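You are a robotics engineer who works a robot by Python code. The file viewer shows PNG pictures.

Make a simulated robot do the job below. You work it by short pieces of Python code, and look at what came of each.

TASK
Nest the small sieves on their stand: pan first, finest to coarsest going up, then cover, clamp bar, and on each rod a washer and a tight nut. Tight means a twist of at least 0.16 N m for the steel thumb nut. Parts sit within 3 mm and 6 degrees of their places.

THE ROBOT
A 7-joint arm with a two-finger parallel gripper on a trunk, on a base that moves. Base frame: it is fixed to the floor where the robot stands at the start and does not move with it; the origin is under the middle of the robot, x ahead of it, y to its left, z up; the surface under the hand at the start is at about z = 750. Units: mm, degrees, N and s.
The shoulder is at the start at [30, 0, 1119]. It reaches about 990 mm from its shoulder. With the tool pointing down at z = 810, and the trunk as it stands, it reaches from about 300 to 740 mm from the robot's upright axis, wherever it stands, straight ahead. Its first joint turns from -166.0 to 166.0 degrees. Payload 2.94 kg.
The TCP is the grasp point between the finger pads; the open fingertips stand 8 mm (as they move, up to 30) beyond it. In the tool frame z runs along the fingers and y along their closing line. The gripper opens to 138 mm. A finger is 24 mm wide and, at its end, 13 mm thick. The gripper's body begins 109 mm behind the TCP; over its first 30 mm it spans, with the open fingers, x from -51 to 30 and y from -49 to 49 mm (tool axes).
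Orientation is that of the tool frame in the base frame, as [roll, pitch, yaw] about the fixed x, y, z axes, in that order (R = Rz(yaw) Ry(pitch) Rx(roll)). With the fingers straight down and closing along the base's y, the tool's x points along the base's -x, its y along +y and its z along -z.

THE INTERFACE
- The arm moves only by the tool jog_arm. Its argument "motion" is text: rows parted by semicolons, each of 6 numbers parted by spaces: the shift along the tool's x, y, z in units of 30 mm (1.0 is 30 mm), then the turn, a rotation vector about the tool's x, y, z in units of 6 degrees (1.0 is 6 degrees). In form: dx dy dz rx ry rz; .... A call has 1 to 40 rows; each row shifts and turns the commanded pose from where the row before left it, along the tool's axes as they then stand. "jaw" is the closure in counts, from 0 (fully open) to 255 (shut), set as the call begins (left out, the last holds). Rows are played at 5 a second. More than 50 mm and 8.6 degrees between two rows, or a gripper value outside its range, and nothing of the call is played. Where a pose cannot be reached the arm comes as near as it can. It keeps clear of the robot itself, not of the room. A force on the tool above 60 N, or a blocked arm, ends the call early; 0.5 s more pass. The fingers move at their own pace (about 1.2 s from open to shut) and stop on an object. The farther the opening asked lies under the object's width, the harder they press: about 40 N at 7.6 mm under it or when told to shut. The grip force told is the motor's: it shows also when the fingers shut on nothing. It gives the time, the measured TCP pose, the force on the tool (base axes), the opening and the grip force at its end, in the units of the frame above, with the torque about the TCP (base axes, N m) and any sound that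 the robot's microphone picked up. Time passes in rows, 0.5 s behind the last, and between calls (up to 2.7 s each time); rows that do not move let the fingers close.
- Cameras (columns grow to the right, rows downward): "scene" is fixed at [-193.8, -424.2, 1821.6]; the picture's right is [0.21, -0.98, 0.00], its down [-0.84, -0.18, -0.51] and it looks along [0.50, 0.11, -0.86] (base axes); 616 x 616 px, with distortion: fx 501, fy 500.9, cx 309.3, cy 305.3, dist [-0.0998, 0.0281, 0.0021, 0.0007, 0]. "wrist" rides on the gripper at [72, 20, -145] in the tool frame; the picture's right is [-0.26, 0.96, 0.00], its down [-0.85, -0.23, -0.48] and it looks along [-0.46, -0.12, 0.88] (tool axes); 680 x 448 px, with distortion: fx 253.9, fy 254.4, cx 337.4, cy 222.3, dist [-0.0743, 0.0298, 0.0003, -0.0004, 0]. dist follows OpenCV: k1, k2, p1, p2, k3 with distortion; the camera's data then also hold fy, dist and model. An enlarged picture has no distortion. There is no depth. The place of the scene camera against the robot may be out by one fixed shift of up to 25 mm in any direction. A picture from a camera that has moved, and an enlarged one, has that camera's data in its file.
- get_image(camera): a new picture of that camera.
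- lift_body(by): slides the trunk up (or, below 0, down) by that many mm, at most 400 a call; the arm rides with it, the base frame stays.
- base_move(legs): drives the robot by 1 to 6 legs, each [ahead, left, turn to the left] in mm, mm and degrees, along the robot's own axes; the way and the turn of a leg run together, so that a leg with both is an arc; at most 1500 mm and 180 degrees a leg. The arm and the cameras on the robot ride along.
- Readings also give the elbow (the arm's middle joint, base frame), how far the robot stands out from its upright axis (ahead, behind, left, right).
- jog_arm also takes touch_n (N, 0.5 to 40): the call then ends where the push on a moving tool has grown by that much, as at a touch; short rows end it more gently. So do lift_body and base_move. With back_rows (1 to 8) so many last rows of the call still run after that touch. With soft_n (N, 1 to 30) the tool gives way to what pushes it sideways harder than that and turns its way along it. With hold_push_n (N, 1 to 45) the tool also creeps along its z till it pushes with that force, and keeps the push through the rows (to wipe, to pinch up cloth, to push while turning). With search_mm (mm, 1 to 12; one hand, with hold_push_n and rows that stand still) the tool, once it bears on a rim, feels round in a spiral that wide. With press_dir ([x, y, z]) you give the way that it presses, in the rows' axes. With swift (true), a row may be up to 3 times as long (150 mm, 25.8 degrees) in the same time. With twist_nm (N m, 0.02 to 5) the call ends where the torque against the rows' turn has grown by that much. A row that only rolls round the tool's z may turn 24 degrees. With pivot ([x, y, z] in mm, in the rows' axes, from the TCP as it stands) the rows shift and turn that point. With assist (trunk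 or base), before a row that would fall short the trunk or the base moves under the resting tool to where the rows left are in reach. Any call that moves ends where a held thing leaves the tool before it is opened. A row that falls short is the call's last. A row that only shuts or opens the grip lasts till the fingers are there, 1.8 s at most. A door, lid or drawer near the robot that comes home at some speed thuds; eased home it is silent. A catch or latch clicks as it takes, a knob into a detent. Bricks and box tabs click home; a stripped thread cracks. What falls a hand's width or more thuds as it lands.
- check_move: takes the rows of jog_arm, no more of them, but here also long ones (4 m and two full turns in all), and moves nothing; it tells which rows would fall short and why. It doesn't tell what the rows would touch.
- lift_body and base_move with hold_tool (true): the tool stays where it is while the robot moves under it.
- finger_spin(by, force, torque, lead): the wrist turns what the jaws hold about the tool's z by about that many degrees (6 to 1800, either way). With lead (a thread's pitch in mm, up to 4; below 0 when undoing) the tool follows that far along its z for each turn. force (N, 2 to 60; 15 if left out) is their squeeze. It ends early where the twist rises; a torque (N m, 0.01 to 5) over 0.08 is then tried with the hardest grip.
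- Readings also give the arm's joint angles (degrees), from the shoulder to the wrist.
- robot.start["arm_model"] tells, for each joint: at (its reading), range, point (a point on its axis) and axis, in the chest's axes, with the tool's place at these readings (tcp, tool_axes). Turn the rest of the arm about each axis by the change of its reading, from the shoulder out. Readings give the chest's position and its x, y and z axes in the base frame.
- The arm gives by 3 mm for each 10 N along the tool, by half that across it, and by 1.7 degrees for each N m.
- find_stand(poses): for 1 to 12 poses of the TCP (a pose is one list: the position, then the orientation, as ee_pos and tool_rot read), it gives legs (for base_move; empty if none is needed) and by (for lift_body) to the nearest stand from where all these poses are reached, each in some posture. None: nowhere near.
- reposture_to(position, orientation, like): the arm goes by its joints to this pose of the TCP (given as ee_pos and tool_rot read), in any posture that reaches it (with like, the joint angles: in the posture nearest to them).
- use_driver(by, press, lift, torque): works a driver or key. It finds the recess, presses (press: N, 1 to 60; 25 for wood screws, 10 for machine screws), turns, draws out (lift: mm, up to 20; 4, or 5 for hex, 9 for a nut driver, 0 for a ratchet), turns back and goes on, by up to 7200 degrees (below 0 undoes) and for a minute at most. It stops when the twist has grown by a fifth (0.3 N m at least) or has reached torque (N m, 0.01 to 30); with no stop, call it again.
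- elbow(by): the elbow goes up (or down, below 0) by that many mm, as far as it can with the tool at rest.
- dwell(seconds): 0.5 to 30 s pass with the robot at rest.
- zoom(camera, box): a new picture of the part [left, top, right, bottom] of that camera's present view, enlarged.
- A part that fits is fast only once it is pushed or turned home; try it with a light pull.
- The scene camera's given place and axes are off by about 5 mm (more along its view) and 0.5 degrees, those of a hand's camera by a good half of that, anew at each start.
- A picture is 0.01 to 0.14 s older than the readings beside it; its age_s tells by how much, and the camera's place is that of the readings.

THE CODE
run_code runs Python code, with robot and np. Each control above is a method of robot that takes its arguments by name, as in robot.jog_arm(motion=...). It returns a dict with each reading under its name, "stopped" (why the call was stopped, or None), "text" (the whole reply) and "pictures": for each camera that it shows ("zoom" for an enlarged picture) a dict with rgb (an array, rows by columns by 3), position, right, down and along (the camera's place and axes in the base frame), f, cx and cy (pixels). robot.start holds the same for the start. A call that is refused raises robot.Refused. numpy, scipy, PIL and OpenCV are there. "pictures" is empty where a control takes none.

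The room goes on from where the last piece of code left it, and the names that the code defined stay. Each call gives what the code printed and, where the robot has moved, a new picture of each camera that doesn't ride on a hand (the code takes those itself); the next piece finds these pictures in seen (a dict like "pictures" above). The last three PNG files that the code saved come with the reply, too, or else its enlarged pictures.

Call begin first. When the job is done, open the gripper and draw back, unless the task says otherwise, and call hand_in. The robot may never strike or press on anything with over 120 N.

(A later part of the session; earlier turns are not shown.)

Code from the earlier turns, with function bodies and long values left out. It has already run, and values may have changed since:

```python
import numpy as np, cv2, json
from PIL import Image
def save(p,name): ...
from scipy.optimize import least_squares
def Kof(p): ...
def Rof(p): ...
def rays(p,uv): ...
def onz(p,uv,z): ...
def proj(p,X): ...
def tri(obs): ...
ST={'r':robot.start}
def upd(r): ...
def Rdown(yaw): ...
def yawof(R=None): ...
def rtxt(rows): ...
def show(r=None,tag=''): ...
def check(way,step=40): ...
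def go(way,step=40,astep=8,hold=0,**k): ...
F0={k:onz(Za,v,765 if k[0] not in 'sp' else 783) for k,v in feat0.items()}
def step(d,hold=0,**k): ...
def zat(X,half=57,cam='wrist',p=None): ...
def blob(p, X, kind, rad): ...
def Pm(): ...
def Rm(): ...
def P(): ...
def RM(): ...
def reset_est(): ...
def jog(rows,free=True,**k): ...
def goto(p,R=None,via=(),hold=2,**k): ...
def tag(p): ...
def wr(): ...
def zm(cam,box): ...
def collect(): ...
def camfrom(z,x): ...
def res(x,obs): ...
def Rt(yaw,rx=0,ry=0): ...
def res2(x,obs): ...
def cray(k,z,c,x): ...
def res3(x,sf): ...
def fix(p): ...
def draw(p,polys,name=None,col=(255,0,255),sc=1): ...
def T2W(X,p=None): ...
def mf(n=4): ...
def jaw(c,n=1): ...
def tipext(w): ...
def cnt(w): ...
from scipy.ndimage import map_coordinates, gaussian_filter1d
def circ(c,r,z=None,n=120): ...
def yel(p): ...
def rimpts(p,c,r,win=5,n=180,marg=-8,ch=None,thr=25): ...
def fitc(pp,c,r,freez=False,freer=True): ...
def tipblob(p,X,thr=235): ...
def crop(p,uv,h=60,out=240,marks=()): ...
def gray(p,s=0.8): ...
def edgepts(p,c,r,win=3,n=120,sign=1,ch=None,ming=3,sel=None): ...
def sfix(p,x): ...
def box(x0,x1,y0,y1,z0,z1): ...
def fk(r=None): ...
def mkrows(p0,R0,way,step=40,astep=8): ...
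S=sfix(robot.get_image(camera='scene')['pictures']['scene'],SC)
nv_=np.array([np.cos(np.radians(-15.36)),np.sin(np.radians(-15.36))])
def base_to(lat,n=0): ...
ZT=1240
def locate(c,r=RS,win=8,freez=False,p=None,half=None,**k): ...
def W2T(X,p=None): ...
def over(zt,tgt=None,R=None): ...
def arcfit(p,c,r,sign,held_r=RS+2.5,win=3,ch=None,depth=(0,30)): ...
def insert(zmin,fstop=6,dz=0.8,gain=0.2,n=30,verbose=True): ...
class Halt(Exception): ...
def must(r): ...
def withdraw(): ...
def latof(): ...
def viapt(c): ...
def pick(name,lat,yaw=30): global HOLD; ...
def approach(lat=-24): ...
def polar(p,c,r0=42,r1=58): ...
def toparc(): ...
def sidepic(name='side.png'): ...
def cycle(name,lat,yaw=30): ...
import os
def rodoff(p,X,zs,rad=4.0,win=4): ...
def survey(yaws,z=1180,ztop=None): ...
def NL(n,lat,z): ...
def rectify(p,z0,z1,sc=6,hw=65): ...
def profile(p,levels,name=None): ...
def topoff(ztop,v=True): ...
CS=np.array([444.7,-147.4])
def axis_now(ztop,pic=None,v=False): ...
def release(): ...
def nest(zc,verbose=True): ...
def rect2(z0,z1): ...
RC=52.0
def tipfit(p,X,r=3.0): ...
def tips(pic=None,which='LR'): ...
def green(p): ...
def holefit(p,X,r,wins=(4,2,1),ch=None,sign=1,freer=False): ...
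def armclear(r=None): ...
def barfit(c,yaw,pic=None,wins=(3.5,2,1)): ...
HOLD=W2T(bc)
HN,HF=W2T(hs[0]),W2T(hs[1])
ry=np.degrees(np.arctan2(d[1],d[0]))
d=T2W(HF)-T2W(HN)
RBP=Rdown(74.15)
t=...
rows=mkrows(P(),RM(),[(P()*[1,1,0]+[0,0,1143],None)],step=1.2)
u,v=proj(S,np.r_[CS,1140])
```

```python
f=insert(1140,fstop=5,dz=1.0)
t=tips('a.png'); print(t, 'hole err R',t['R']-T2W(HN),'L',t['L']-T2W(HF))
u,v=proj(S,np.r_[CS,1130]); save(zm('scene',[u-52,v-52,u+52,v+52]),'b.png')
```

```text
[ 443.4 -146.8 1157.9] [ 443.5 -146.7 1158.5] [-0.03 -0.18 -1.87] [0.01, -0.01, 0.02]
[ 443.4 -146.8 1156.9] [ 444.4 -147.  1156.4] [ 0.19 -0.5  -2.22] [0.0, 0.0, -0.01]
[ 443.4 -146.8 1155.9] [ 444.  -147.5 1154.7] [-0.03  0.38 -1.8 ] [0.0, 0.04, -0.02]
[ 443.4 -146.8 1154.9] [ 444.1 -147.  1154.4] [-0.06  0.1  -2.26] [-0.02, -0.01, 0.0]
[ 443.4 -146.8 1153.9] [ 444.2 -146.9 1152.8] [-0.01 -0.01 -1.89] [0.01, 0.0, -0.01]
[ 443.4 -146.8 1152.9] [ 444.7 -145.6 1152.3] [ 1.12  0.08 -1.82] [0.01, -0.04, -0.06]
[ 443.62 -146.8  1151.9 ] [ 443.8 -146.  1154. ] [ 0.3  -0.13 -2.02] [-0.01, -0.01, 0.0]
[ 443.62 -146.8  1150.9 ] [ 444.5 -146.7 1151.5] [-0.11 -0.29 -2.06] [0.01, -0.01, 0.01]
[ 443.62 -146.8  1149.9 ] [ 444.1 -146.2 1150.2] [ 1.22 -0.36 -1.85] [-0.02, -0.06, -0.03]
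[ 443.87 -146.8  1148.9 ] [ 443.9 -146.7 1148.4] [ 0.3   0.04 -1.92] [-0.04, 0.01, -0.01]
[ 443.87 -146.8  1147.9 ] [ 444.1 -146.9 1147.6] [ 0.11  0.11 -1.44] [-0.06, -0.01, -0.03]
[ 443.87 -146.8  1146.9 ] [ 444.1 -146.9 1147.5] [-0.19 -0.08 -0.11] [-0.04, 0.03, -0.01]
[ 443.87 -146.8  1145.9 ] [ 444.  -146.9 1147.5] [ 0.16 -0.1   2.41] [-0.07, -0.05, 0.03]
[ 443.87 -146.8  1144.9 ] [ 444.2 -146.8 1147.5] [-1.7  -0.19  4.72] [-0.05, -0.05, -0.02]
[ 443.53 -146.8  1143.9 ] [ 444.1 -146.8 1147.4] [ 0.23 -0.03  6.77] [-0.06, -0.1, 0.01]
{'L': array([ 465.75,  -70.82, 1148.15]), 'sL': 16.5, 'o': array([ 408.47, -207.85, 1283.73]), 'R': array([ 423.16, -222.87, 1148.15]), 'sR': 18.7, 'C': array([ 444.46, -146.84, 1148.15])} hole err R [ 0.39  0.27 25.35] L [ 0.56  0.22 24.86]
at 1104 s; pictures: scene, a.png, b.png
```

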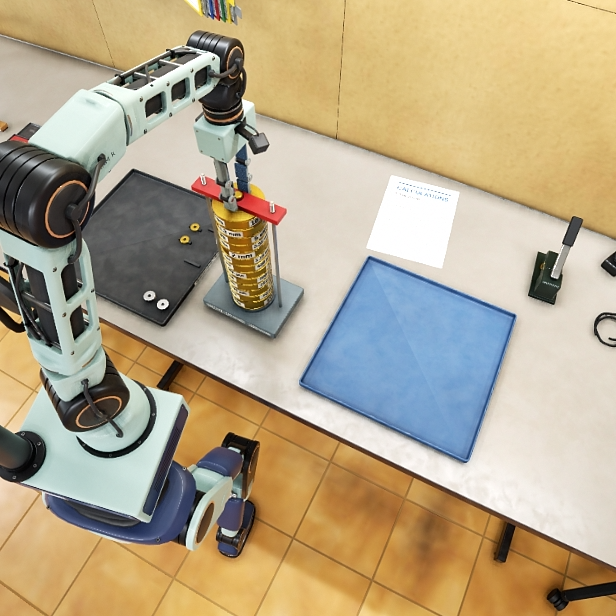

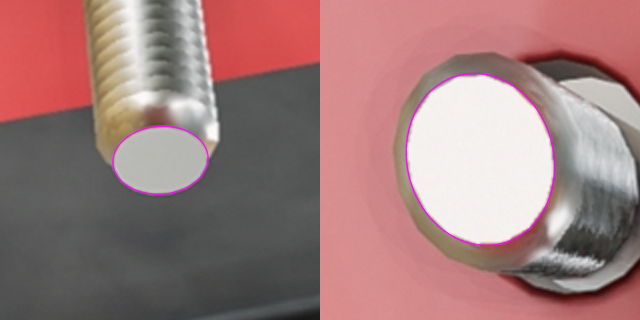

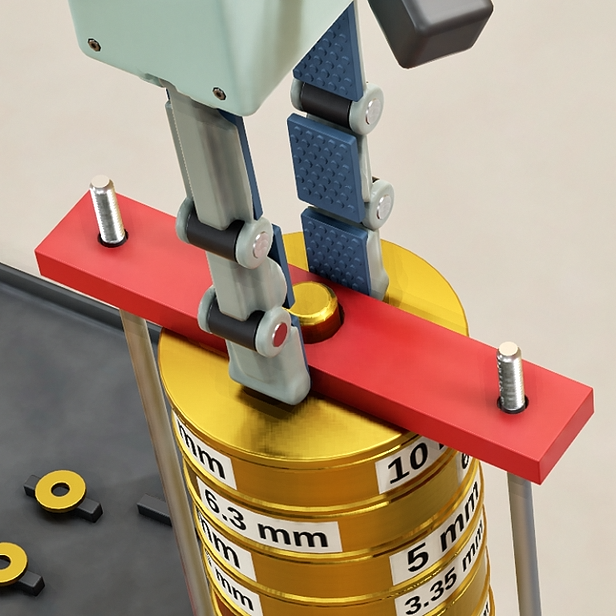

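```python
step((0.2,0,2.6),hold=2,free=False); print(mf(3))
jaw(cnt(50)); jog([np.zeros(6)]*2); reset_est()
must(goto((CS[0],CS[1],1200),RBP,step=10,touch_n=4)); must(goto((CS[0],CS[1],ZT),RBP))
u,v=proj(S,np.r_[CS,1130]); save(zm('scene',[u-52,v-52,u+52,v+52]),'b.png')
must(base_to(150))
RW=Rdown(75)
X=F0['wA']; way=[(NL(500,260,ZT),RW),((X[0],X[1],1000),RW),((X[0],X[1],830),RW)]
print(check(way)); must(go(way,hold=2,jaw=cnt(34))); print(armclear())
def ringfit(X,ro,ri,p=None,wins=(3,1.5,0.8),freez=False):
    p=p or zat(X); Y=yel(p); c=np.array(X,float)
    for wn in wins:
        uv=edgepts(p,c,ro,win=wn,n=72,sign=-1,ch=Y,ming=20,sel=lambda e:e@(p['position']-c)<0.3*np.linalg.norm((p['position']-c)[:2])); c,rr,q=fitc([(p,uv)],c,ro,freer=False)
    _,rr,_=fitc([(p,uv)],c,ro,freer=True)
    uv=edgepts(p,c,ri,win=1.0,n=72,sign=1,ch=Y,ming=10); ci,r2,q2=fitc([(p,uv)],c,ri,freer=True)
    return c,p,(q,round(float(rr),2),ci-c,round(float(r2),2),q2)
c,p,q=ringfit(X,12,4.3); print(c,q); draw(p,[circ(c,12),circ(c,4.3)],'a.png',sc=1.5)
```

```text
[ 0.92 -1.24  2.53]
base [39.5, 144.4, -1.4] want [ 39.73 144.64] ee [489.0, 19.0, 1239.0] [179.9, 0.1, -106.0] stop None t 1113.2
every row is in reach
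104
[585.75  89.39 764.17] ((43, 43, 0.05), 12.11, array([-0.03, -0.1 ,  0.  ]), 4.5, (72, 72, 0.01))
at 1117 s; pictures: scene, b.png, a.png
```

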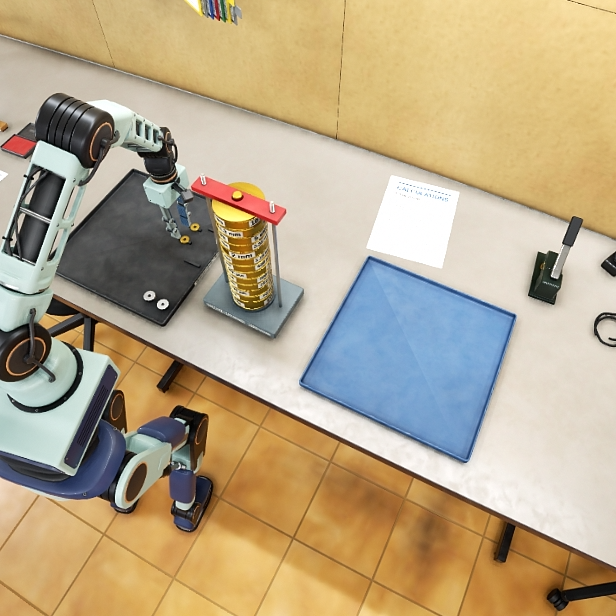

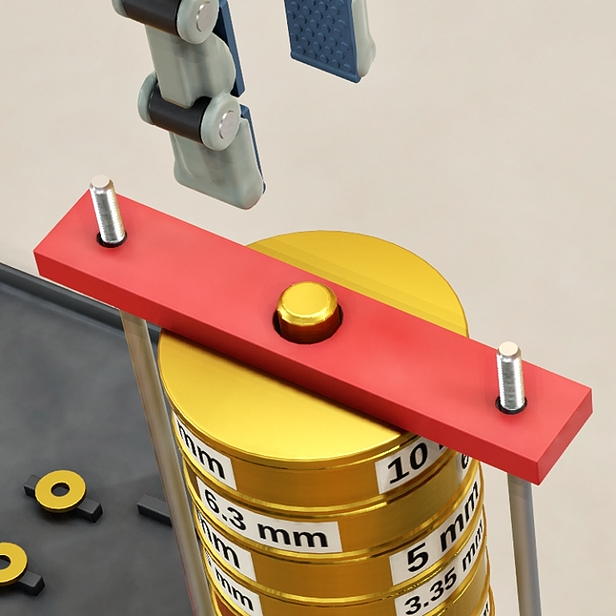

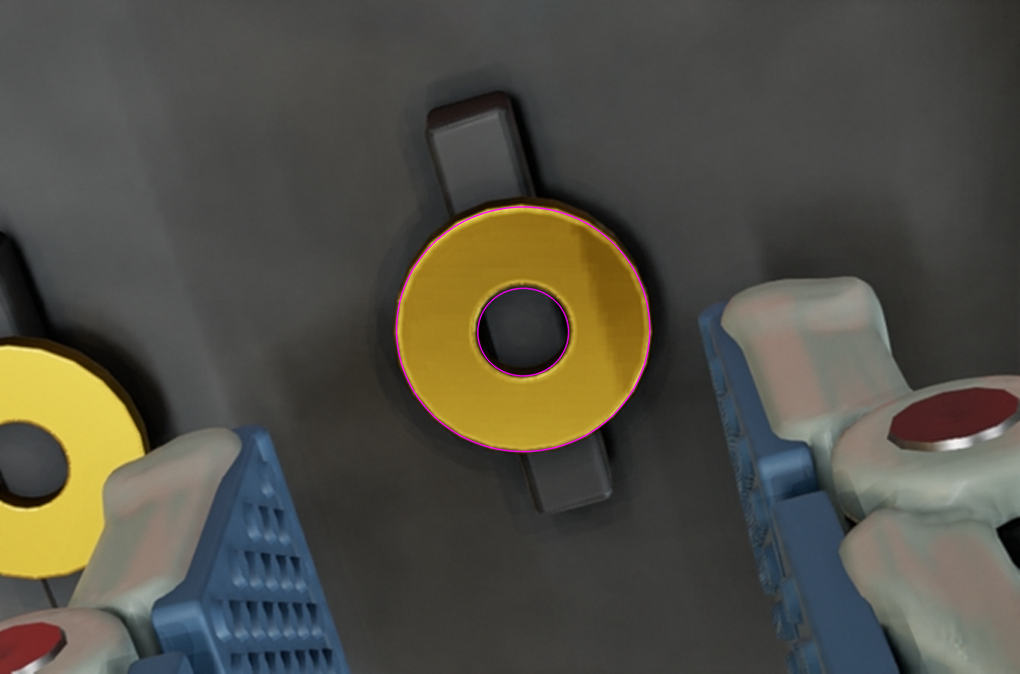

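```python
def pickwasher(c):
    global HOLD
    c=c.copy(); c[2]=763.5
    must(goto((c[0],c[1],802),RW,step=8,touch_n=3)); c,p,q=ringfit(c,12.05,4.5); print(c,q)
    must(goto((c[0],c[1],787.3),RW,step=3,touch_n=3))
    for i in range(3):
        c,p,q=ringfit(c,12.05,4.5); h=W2T(c); print(h,Pm()[2],q)
        if (abs(h[1])<0.6 and abs(h[0])<1.0) or i==2: break
        must(goto((c[0],c[1],787.3),RW,touch_n=3))
    a=draw(p,[circ(c,12),circ(c,4.5)])
    jaw(cnt(20.5)); r=jog([np.zeros(6)]*3); print('grip',r['gripper_width'],r['grip_force'],r['mean force'])
    must(step((0,0,40),hold=2,step=8))
    c,p,q=ringfit(T2W(h),12.05,4.5); HOLD=W2T(c+q[2]); print('held',HOLD,q)
    Image.fromarray(np.vstack([a,draw(p,[circ(c,12),circ(c,4.5)])])).save('a.png')
pickwasher(c); show()
```

```text
[586.31  90.39 763.5 ] ((43, 43, 0.05), 12.12, array([-0.01, -0.08,  0.  ]), 4.5, (72, 72, 0.02))
[ 0.22 -0.38 23.91] 787.7 ((43, 43, 0.05), 12.16, array([-0.04, -0.14,  0.  ]), 4.51, (72, 72, 0.02))
grip 24.0 14.0 [0.17, -0.11, 0.17]
held [ 0.4  -0.43 23.91] ((43, 42, 0.09), 12.1, array([-0.08, -0.1 ,  0.  ]), 4.52, (72, 67, 0.03))
 t 1123.1 pos [586.7, 90.8, 826.8] rot [-180.0, -0.1, -105.0] F [-0.1, -0.3, -0.3] T [0.04, 0.01, -0.01] w 24.0 g 14.6 stop None
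at 1123 s; pictures: scene, a.png
```

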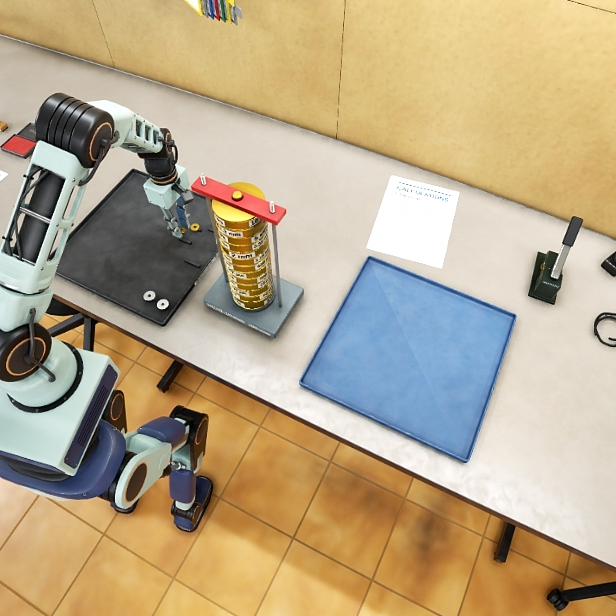

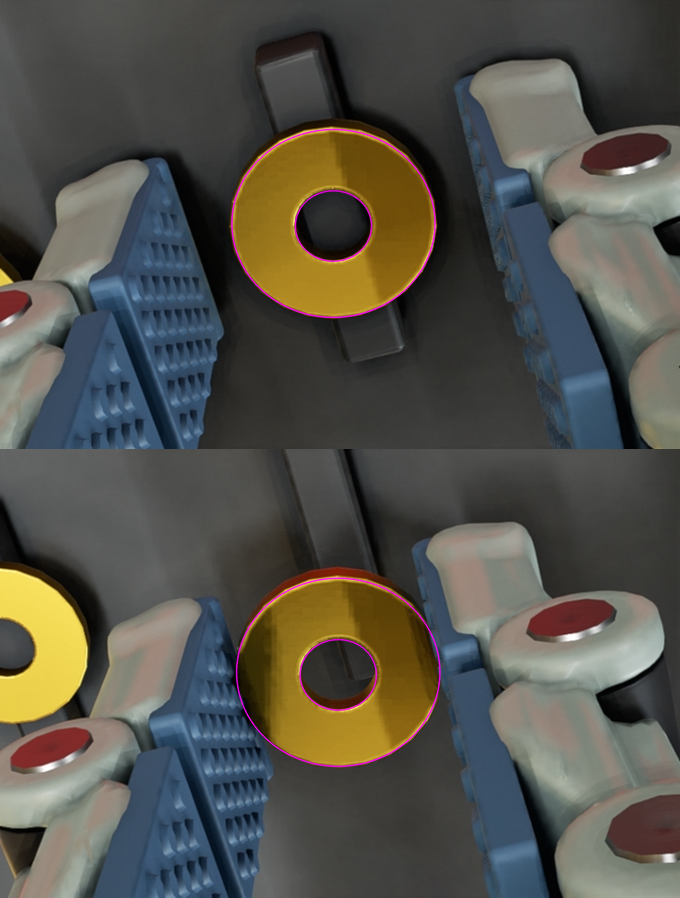

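```python
RL=np.array([466.2,-71.2,1151.]);RR=np.array([423.6,-223.1,1151.])
def torod(k,R,zb):
    # zb: tool z of the held part's underside
    X=RL if k=='L' else RR
    c=P(); must(go([((c[0],c[1],1000),None),(NL(500,260,ZT),R)],step=30,hold=0))
    must(goto(over(ZT,X[:2],R),R,step=30))
    must(goto(over(1151+zb+45,X[:2],R),R,step=10,touch_n=3))
    t=tips('t1.png',k); print('far',t[k]-X,t['s'+k]); return t[k]
def align(k,tg,R,zb,gap=2.5,tol=0.35,n=6):
    must(goto(over(1151+zb+gap,tg[:2],R),R,step=4,touch_n=2.5))
    for i in range(n):
        t=tips('t2.png',k); e=t[k][:2]-T2W(HOLD)[:2]; print('err',e,t['s'+k],Pm()[2]-P()[2])
        if np.linalg.norm(e)<tol or i==n-1: break
        must(step((0.8*e[0],0.8*e[1],0),hold=3,free=False))
    return e
tg=torod('L',RW,27); align('L',tg,RW,27,n=1)
Image.fromarray(np.hstack([np.array(Image.open('t1.png')),np.array(Image.open('t2.png'))])).save('a.png'); os.remove('t1.png'); os.remove('t2.png')
save(wr(),'b.png')
```

```text
far [ 0.35 -0.75  0.  ] 15.9
err [2.5  3.58] 5.6 0.5591585833351473
at 1133 s; pictures: scene, a.png, b.png
```

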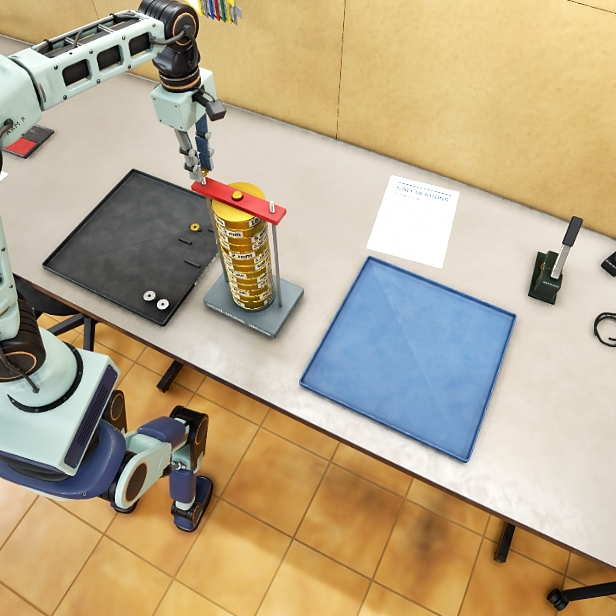

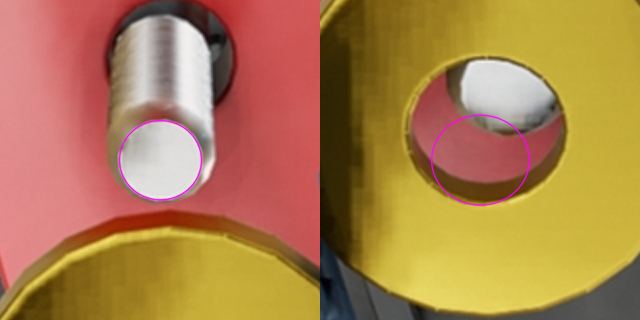

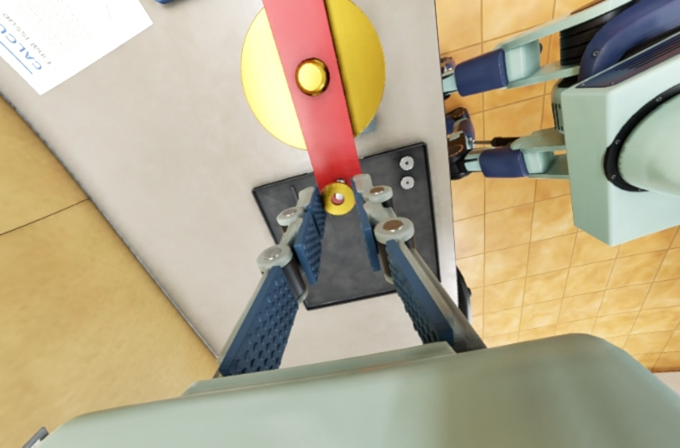

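```python
def coverfit():
    c=np.r_[(RL[:2]+RR[:2])/2,1115.]; w=wr(); uv=proj(w,c); h=150; hh=h*448/680
    m=np.array([np.clip(uv[0],h,680-h),np.clip(uv[1],hh,448-hh)]); p=zm('wrist',[m[0]-h,m[1]-hh,m[0]+h,m[1]+hh])
    G=p['rgb'].astype(np.float32); ch=cv2.GaussianBlur(G[...,1]-G[...,2],(0,0),0.7)
    for wn in(4,2.5,1.5):
        uv=rimpts(p,c,RC,win=wn+1.5,ch=ch,thr=30); c,rr,q=fitc([(p,uv)],c,RC,freer=False,freez=True)
    return c,q,p
def tipthru(k,ri=4.5,th=3.0):
    X=(RL if k=='L' else RR).copy(); p=zat(X); o=p['position']; Ht=T2W(HOLD,p); Hb=T2W(HOLD+[0,0,th],p)
    def vis(Q):
        ok=np.ones(len(Q),bool)
        for Hh in(Ht,Hb):
            Y=o+(Q-o)*((Hh[2]-o[2])/(Q[:,2]-o[2]))[:,None]; ok&=np.linalg.norm(Y[:,:2]-Hh[:2],axis=1)<ri-0.45
        return ok
    G=cv2.GaussianBlur(p['rgb'].astype(np.float32).min(2),(0,0),0.7); a=circ([0,0,0],1,n=72)[:-1]; best=(-1e9,0,0)
    for dx in np.arange(-2.5,2.51,0.1):
        for dy in np.arange(-2.5,2.51,0.1):
            Q=X+[dx,dy,0]; ok=vis(Q+a*3.0)
            if ok.sum()<15: continue
            u1=proj(p,Q+a[ok]*2.8);u2=proj(p,Q+a[ok]*3.2)
            dlt=map_coordinates(G,[u1[:,1],u1[:,0]],order=1)-map_coordinates(G,[u2[:,1],u2[:,0]],order=1)
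            s_=np.sum(np.sign(dlt)*np.sqrt(abs(dlt)))/np.sqrt(ok.sum())
            if s_>best[0]: best=(s_,dx,dy)
    c=X+[best[1],best[2],0]
    return c,best[0],crop(p,proj(p,c),h=80,out=320,marks=[proj(p,circ(c,3.0))])
c,s_,im1=tipthru('L'); print('thru',c[:2]-T2W(HOLD)[:2],s_)
cn,q,p=coverfit(); print(cn,q); hn=T2W(HOLD)
must(goto(over(1151+27+45,CS*0+RL[:2],RW),RW,step=10))
t=tips('t1.png','L'); cf,q,p=coverfit(); print(cf,q)
def tipat(t,k,cf):
    # put the tip on its ray at the cover's height plus 36 mm
    o=t['o']; X=t[k]; return o+(X-o)*(cf[2]+36-o[2])/(X[2]-o[2])
REL={'L':tipat(t,'L',cf)-cf}; print(REL,'err then',(cn+REL['L']-hn))
Image.fromarray(np.hstack([im1,np.array(Image.open('t1.png'))])).save('a.png'); os.remove('t1.png'); draw(p,[circ(cf,RC)],'b.png')
```

```text
thru [-1.65 -0.07] 46.21109945853047
[ 444.17 -147.42 1114.52] (123, 123, 0.05)
[ 444.55 -148.36 1114.79] (135, 135, 0.05)
{'L': array([21.08, 75.82, 36.  ])} err then [-1.5   0.54 -6.2 ]
at 1134 s; pictures: scene, a.png, b.png
```

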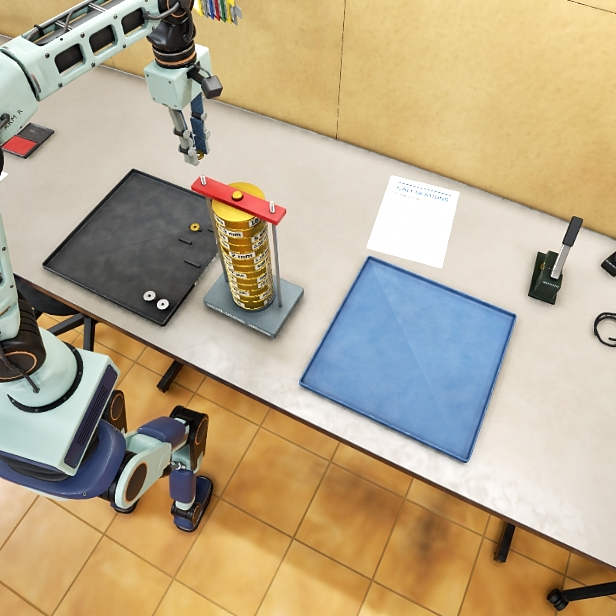

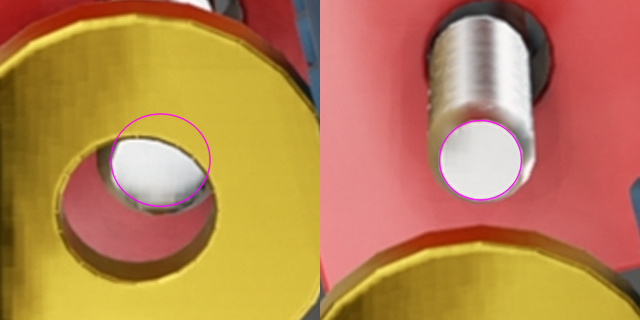

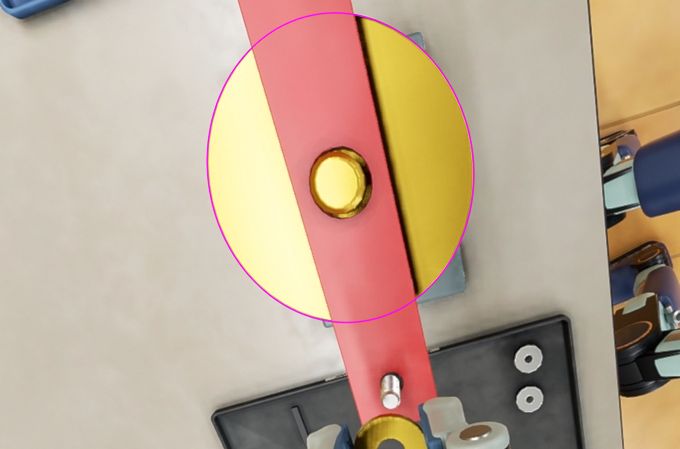

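```python
def align(k,R,zb,gap=2.5,tol=0.35,n=7,thru=True):
    X=RL if k=='L' else RR
    must(goto(over(1151+zb+gap,X[:2],R),R,step=4,touch_n=2.5))
    for i in range(n):
        cn,q,p=coverfit(); h=T2W(HOLD); e1=cn+REL[k]-h; e=e1[:2]
        if thru:
            c,s_,im=tipthru(k); e2=c[:2]-h[:2]
            if np.linalg.norm(e2-e)<1: e=(e+e2)/2
            print('err',e1,e2)
        else: print('err',e1,q)
        if np.linalg.norm(e)<tol or i==n-1: break
        must(step((0.75*e[0],0.75*e[1],0),hold=3,free=False))
    return e
align('L',RW,27)
rows=mkrows(P(),RM(),[(P()*[1,1,0]+[0,0,1158],None)],step=1.0); r=jog(rows,touch_n=2.2); show(); print(mf())
save(zat(T2W(HOLD)),'a.png')
u,v=proj(S,RL); save(zm('scene',[u-52,v-52,u+52,v+52]),'b.png')
```

```text
err [-0.47 -0.26 -5.96] [-1.11 -0.7 ]
err [-0.48 -0.3  -6.1 ] [-1.32 -0.84]
err [ 0.5  -0.07 -6.11] [-1.24 -0.51]
err [ 0.5  -0.09 -6.08] [-1.32 -0.56]
err [-0.49 -0.3  -5.98] [-1.49 -0.29]
err [ 0.49 -0.08 -6.04] [-1.25 -0.47]
err [ 0.5  -0.07 -5.95] [-1.32 -0.41]
 t 1144.1 pos [465.5, -72.6, 1177.5] rot [179.8, 0.4, -105.0] F [0.0, 0.7, 1.0] T [0.02, -0.02, -0.03] w 24.0 g 14.0 stop stopped in row 7: the force on the tool changed by as much as was asked; the commanded pose now lies on the row's line, as far along as the tool got
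[0.18 0.2  0.1 ]
at 1145 s; pictures: scene, a.png, b.png
```

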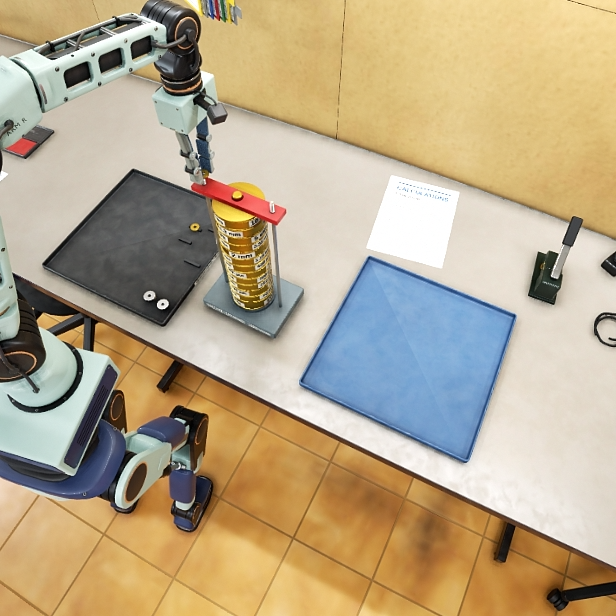

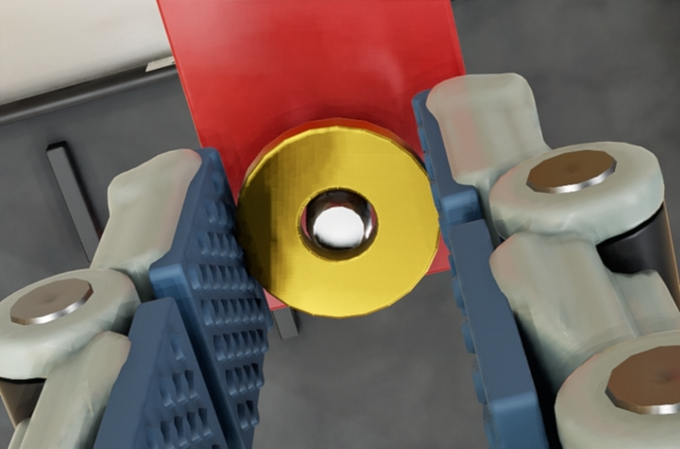

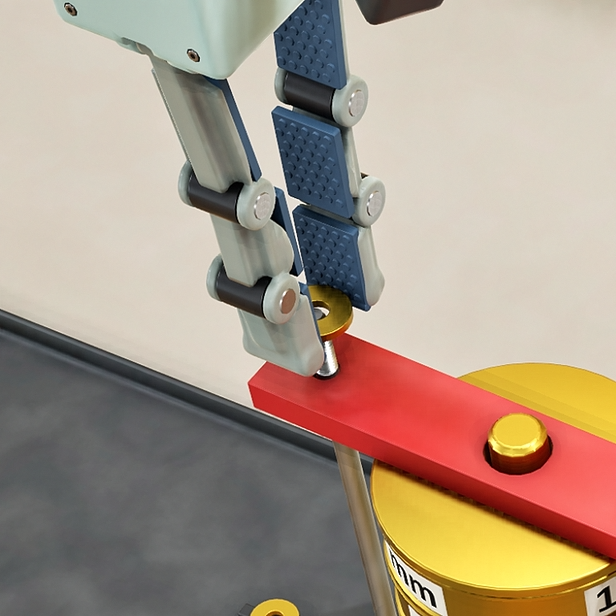

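```python
def err(k):
    cn,q,p=coverfit(); return cn+REL[k]-T2W(HOLD)
def thread(k,zb,fmax=2.0,n=25,goal=3.0):
    # step down with visual and force feedback until the part's underside is goal mm below the tip
    for i in range(n):
        e=err(k); f=np.array(ST['r'].get('mean force',ST['r']['ft_force'])); depth=e[2]+(zb-HOLD[2])
        print('e',e[:2],'depth %.1f'%depth,'F',f)
        if depth>goal and f[2]<fmax: return True
        L=np.linalg.norm(e[:2]); lat=0.6*e[:2]*min(1,1.2/max(L,1e-6)) if L>0.25 else np.zeros(2)
        dz=0.6 if f[2]>fmax else (-0.7 if (L<0.6 or depth>1.0 or depth<-1.5) else 0)
        must(jog(mkrows(P(),RM(),[(P()+[lat[0],lat[1],dz],None)])+[np.zeros(6)]*4,free=False))
    return False
print(thread('L',27))
save(zat(T2W(HOLD)),'a.png')
```

```text
e [0.5  1.25] depth 1.1 F [0.18 0.2  0.1 ]
e [-0.1  -0.35] depth 1.2 F [-0.04  0.06  0.  ]
e [-0.23  0.31] depth 2.9 F [ 0.    0.22 -0.1 ]
e [-0.18  0.32] depth 3.3 F [ 0.25  0.53 -0.27]
True
at 1148 s; pictures: scene, a.png
```

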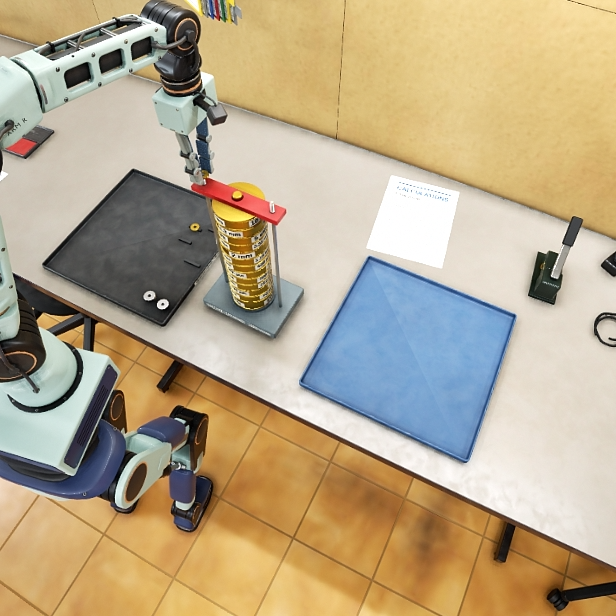

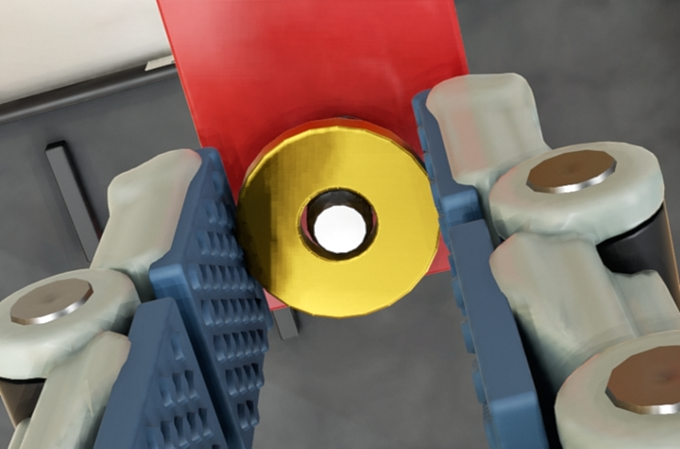

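```python
def slide(k,dstop=20.5):
    f=mf(3)
    for i in range(25):
        e=err(k); depth=e[2]+3.0
        if depth>dstop or f[2]>2.0: break
        lat=np.clip(np.where(abs(f[:2])>0.7,f[:2],0)*0.2+0.3*e[:2],-0.5,0.5)
        r=must(jog(mkrows(P(),RM(),[(P()+[lat[0],lat[1],-min(2.0,dstop+0.4-depth)],None)])+[np.zeros(6)]*3,free=False)); f=np.array(r['mean force'])
    print('depth',round(depth,1),'F',f,e,Pm())
slide('L')
jaw(cnt(32)); r=jog([np.zeros(6)]*2); print(r['text'][-300:]); reset_est()
must(step((0,0,45),hold=2,step=10,touch_n=4))
save(zat(RL-[0,0,15]),'a.png'); u,v=proj(S,np.r_[CS,1130]); save(zm('scene',[u-52,v-52,u+52,v+52]),'b.png')
```

```text
depth 21.0 F [-0.1   0.05 -0.32] [ 0.17 -0.07 17.97] [ 464.9  -72.4 1157. ]
joints allow a turn about the tool's z of: [280.0, -70.0]
trunk travel left (down, up): [-338.0, 116.0]
robot x, y, heading: [39.6, 144.7, -1.4]
stands out: [486.0, 283.0, 283.0, 300.0]
chest position: [38.8, 148.0, 1118.0]
chest axes: [[0.9997, -0.0239, 0.0], [0.0239, 0.9997, 0.0], [0.0, 0.0, 1.0]]
at 1161 s; pictures: scene, a.png, b.png
```

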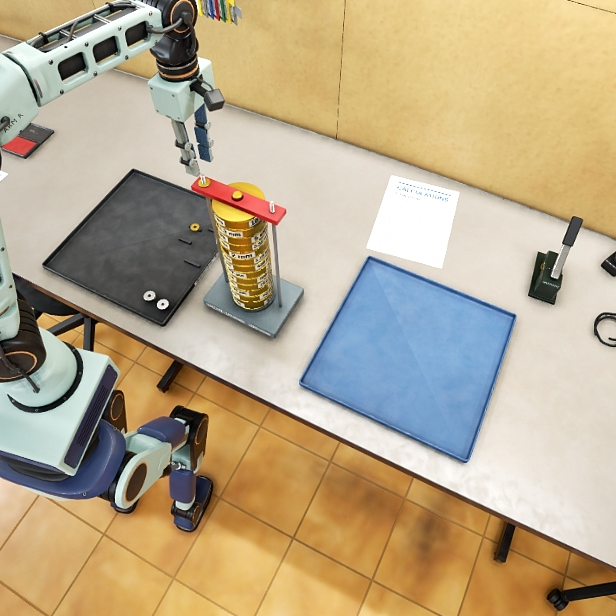

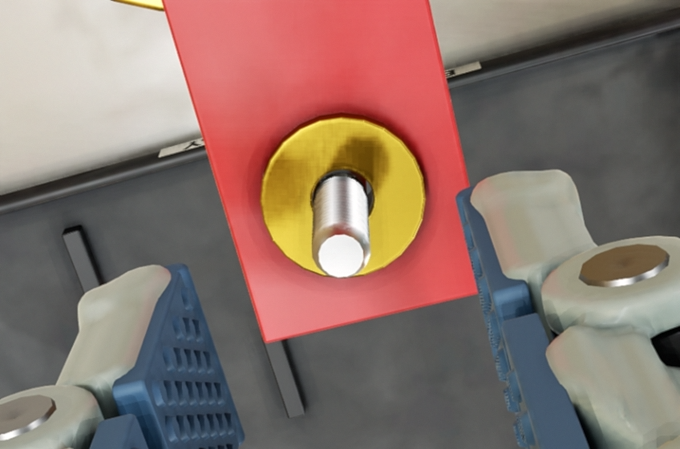

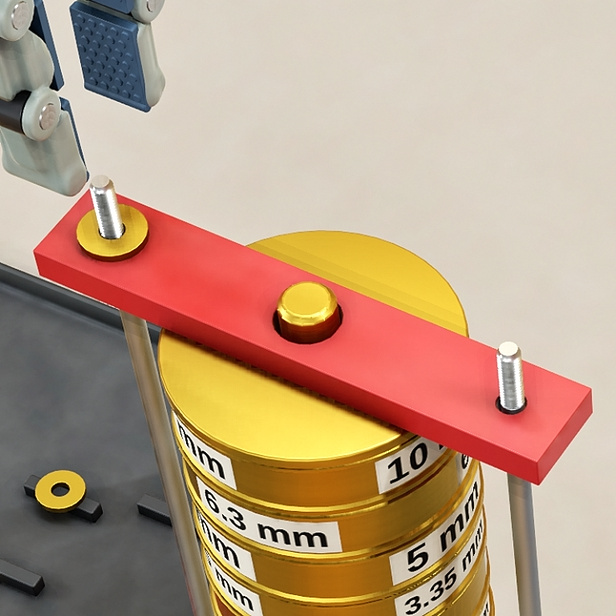

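```python
must(goto((RL[0],RL[1],ZT),Rdown(75)))
RW=Rdown(-105); X=F0['wB']
way=[(NL(500,260,ZT),Rdown(-15)),(NL(540,260,1150),RW),((X[0],X[1],1000),RW),((X[0],X[1],830),RW)]
print(check(way)); must(go(way,hold=2,jaw=cnt(34))); print(armclear())
c,p,q=ringfit(X,12.05,4.5); print(c,q)
pickwasher(c); os.rename('a.png','pw.png')
tg=torod('R',RW,27); print(armclear(),ST['r']['joint angles'])
t=tips('t1.png','R'); cf,q,p=coverfit(); print(cf,q); REL['R']=tipat(t,'R',cf)-cf; print(REL)
draw(p,[circ(cf,RC)],'b.png')
```

```text
every row is in reach
119
[633.52  76.31 764.15] ((43, 43, 0.05), 12.08, array([-0.03,  0.07,  0.  ]), 4.48, (72, 72, 0.02))
[632.52  77.32 763.5 ] ((43, 43, 0.05), 12.17, array([0.03, 0.11, 0.  ]), 4.52, (72, 72, 0.02))
[-0.55  0.7  23.75] 787.1 ((43, 43, 0.05), 12.15, array([0.03, 0.1 , 0.  ]), 4.52, (72, 72, 0.02))
[ 0.37  0.2  23.89] 787.7 ((43, 43, 0.05), 12.17, array([0.03, 0.12, 0.  ]), 4.52, (72, 72, 0.02))
grip 24.4 15.4 [-0.15, 0.16, -0.13]
held [ 0.23 -0.5  23.89] ((43, 42, 0.05), 12.05, array([0.09, 0.13, 0.  ]), 4.57, (72, 72, 0.03))
far [-0.65  1.1   0.  ] 10.0
288 [40.7, 21.7, -6.0, 64.6, 2.3, 93.6, 57.5]
[ 443.94 -146.47 1113.89] (136, 135, 0.05)
{'L': array([21.08, 75.82, 36.  ]), 'R': array([-21.17, -75.85,  36.  ])}
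at 1183 s; pictures: scene, pw.png, t1.png, b.png
```

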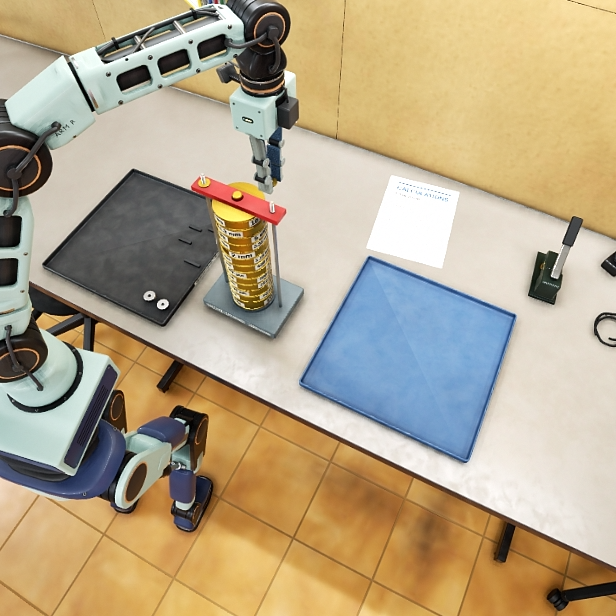

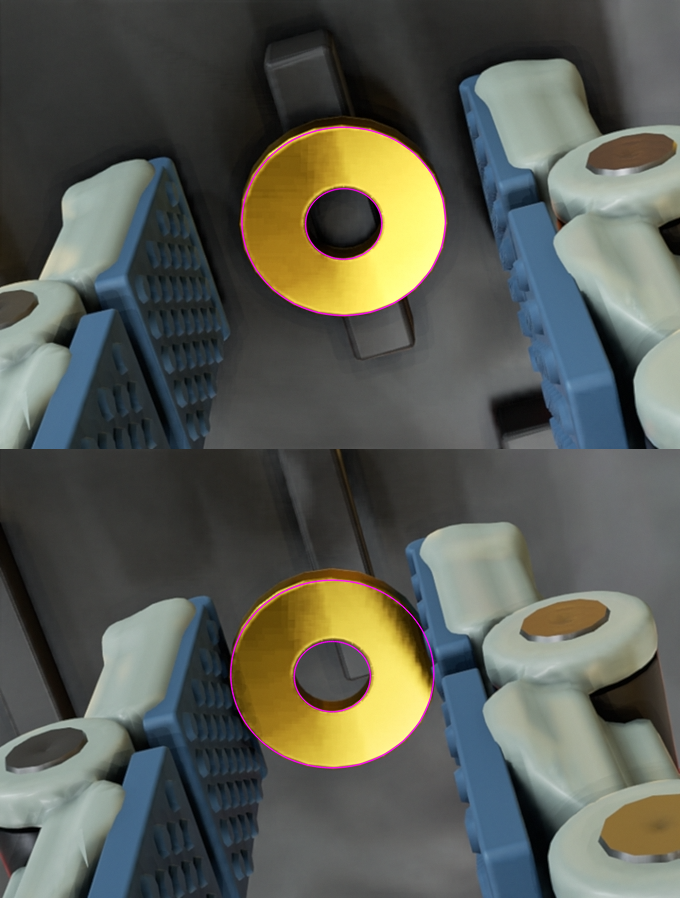

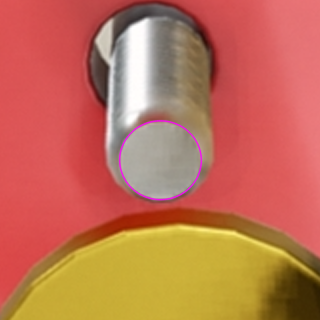

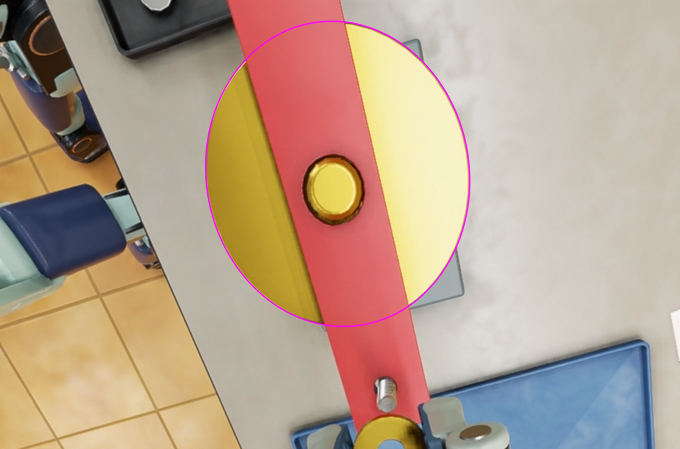

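```python
must(goto(over(1151+27+2,tg[:2],RW),RW,step=4,touch_n=2.5)); mf(3)
ok=thread('R',27); print(ok)
save(zat(T2W(HOLD)),'c.png')
if ok:
    slide('R')
    jaw(cnt(32)); r=jog([np.zeros(6)]*2); reset_est()
    must(step((0,0,45),hold=2,step=10,touch_n=4))
    save(zat(RR-[0,0,15]),'a.png'); u,v=proj(S,np.r_[CS,1130]); save(zm('scene',[u-52,v-52,u+52,v+52]),'b.png')
```

```text
e [ 0.01 -0.08] depth -2.4 F [ 0.07  0.13 -0.22]
e [ 0.02 -0.09] depth -2.4 F [ 0.02  0.05 -0.3 ]
e [-0.2  0.9] depth -1.3 F [ 0.12 -0.22  0.15]
e [ 0.03 -0.1 ] depth -1.3 F [0.22 0.06 0.05]
e [1.   0.15] depth -0.4 F [-0.01  0.15 -0.04]
e [-0.03 -0.1 ] depth -0.2 F [ 0.07  0.18 -0.07]
e [ 0.02 -0.07] depth -0.3 F [ 0.12 -0.19 -0.3 ]
e [ 0.04 -0.08] depth 0.8 F [-0.13  0.12  0.03]
e [ 0.01 -0.1 ] depth 1.8 F [-0.12  0.22 -0.48]
e [-0.01 -0.09] depth 1.7 F [ 0.52 -0.03 -0.2 ]
e [ 0.05 -0.01] depth 2.8 F [-0.22 -0.34  0.18]
e [0.05 0.  ] depth 3.8 F [-0.02 -0.03 -0.07]
True
depth 20.7 F [-0.95 -0.96  0.03] [-0.26  0.24 17.75] [ 423.4 -222.2 1157.3]
at 1211 s; pictures: scene, c.png, a.png, b.png
```

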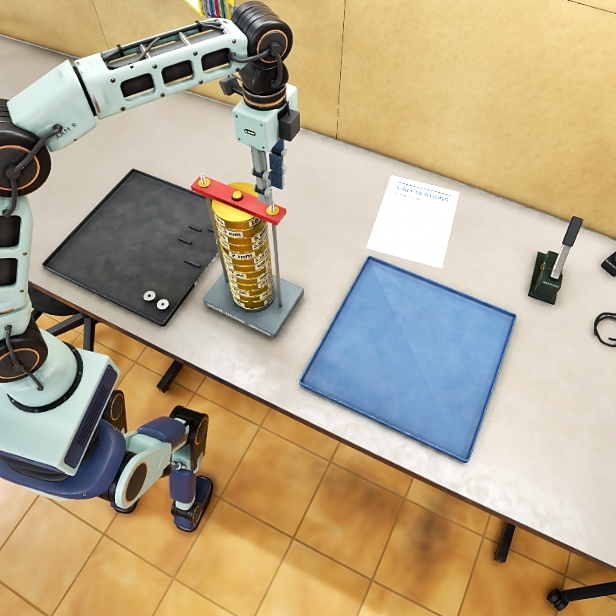

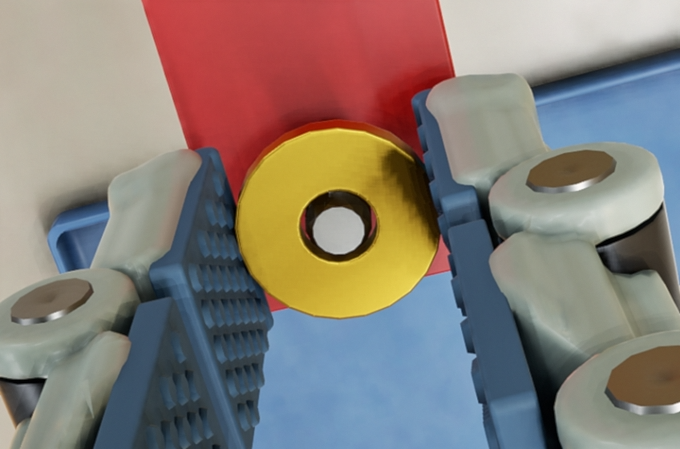

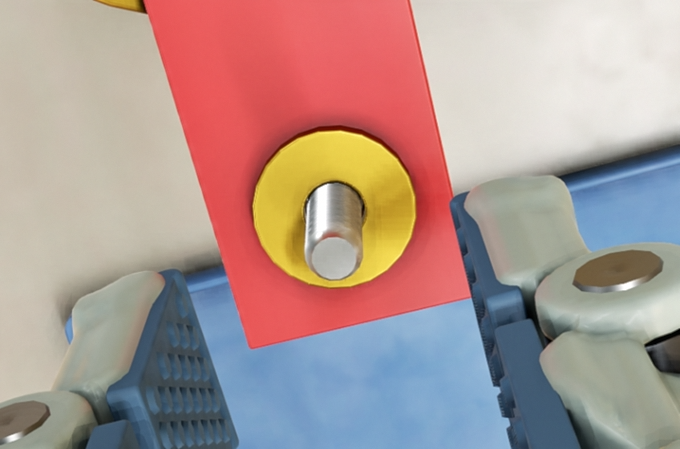

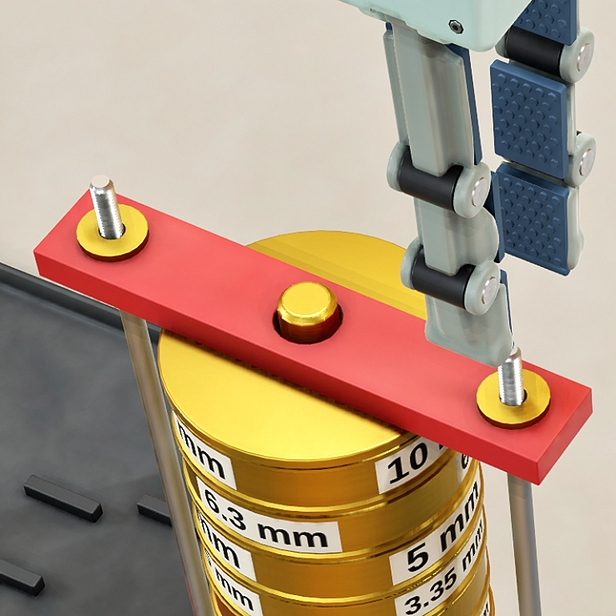

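```python
must(goto((RR[0],RR[1],ZT),RW))
RW=Rdown(75); X=F0['nutB']
way=[(NL(470,100,ZT),Rdown(-15)),(NL(430,260,ZT),RW),((X[0],X[1]+20,1000),RW),((X[0],X[1],830),RW)]
print(check(way)); must(go(way,hold=2,jaw=cnt(40))); print(armclear(),ST['r']['joint angles'])
p=zat(X); save(p,'a.png'); save(wr(),'b.png')
```

```text
every row is in reach
147 [17.7, 26.9, 14.4, 137.3, -22.7, 17.7, -59.6]
at 1220 s; pictures: scene, a.png, b.png
```

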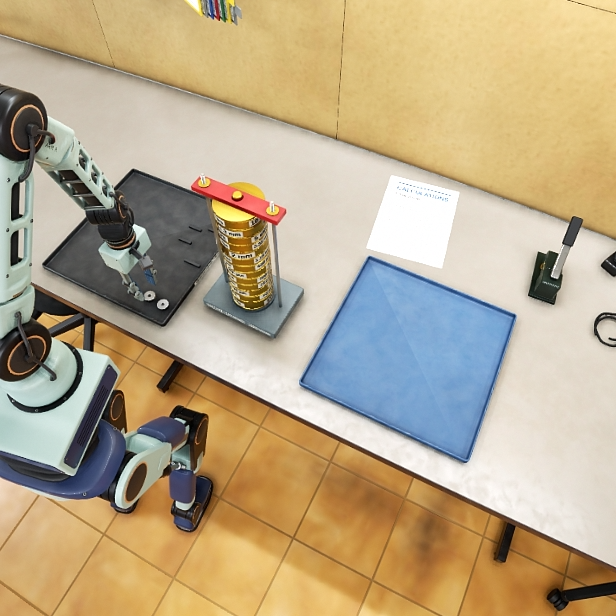

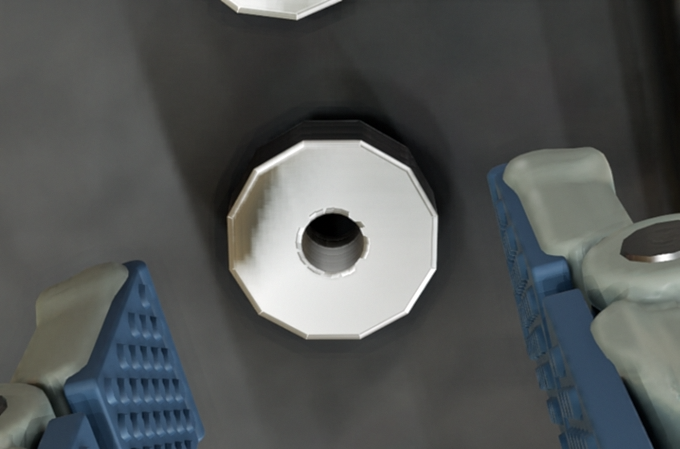

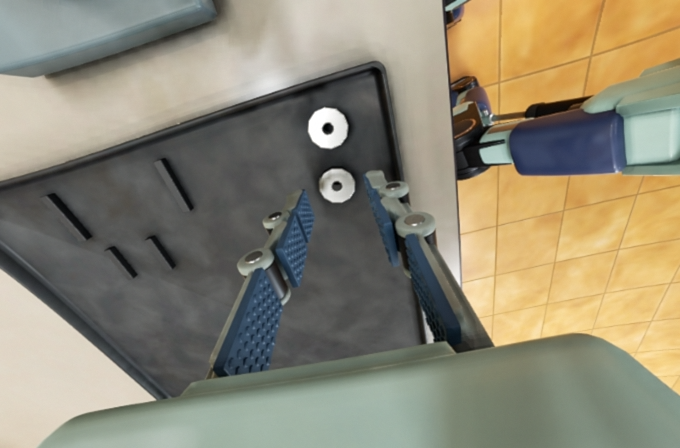

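```python
def poly(c,a,ph):
    t=np.radians(ph+15+30*np.arange(13)); r=a/np.cos(np.radians(15)); return np.c_[c[0]+r*np.cos(t),c[1]+r*np.sin(t),np.full(13,c[2])]
def nutfit(X,p=None,wins=(3,1.5),a0=14.5,skip=None):
    p=p or zat(X); c=np.array(X,float); G=gray(p,0.7)
    for wn in wins:
        uv=edgepts(p,c,a0+0.25,win=wn,n=180,sign=-1,ch=G,ming=25,sel=skip); Q=onz(p,uv,c[2])[:,:2]
        def f(x):
            d=Q-x[:2]; t=np.degrees(np.arctan2(d[:,1],d[:,0])); dt=(t-x[3]+15)%30-15
            return np.linalg.norm(d,axis=1)*np.cos(np.radians(dt))-x[2]
        s=min((least_squares(f,[c[0],c[1],a0,ph],loss='cauchy',f_scale=0.15) for ph in(0,10,20)),key=lambda s:s.cost)
        c[:2]=s.x[:2]
    return c,s.x[2],s.x[3]%30,(len(Q),int((abs(s.fun)<0.2).sum())),p
c,a,ph,q,p=nutfit(X); print(c,a,ph,q)
draw(p,[poly(c,a,ph),circ(c,4.2),poly(c*[1,1,0]+[0,0,753.5],a,ph)],'a.png',sc=1.5)
```

```text
[392.41 115.13 767.98] 14.76408566156472 0.7105290568930682 (180, 154)
at 1220 s; pictures: a.png
```

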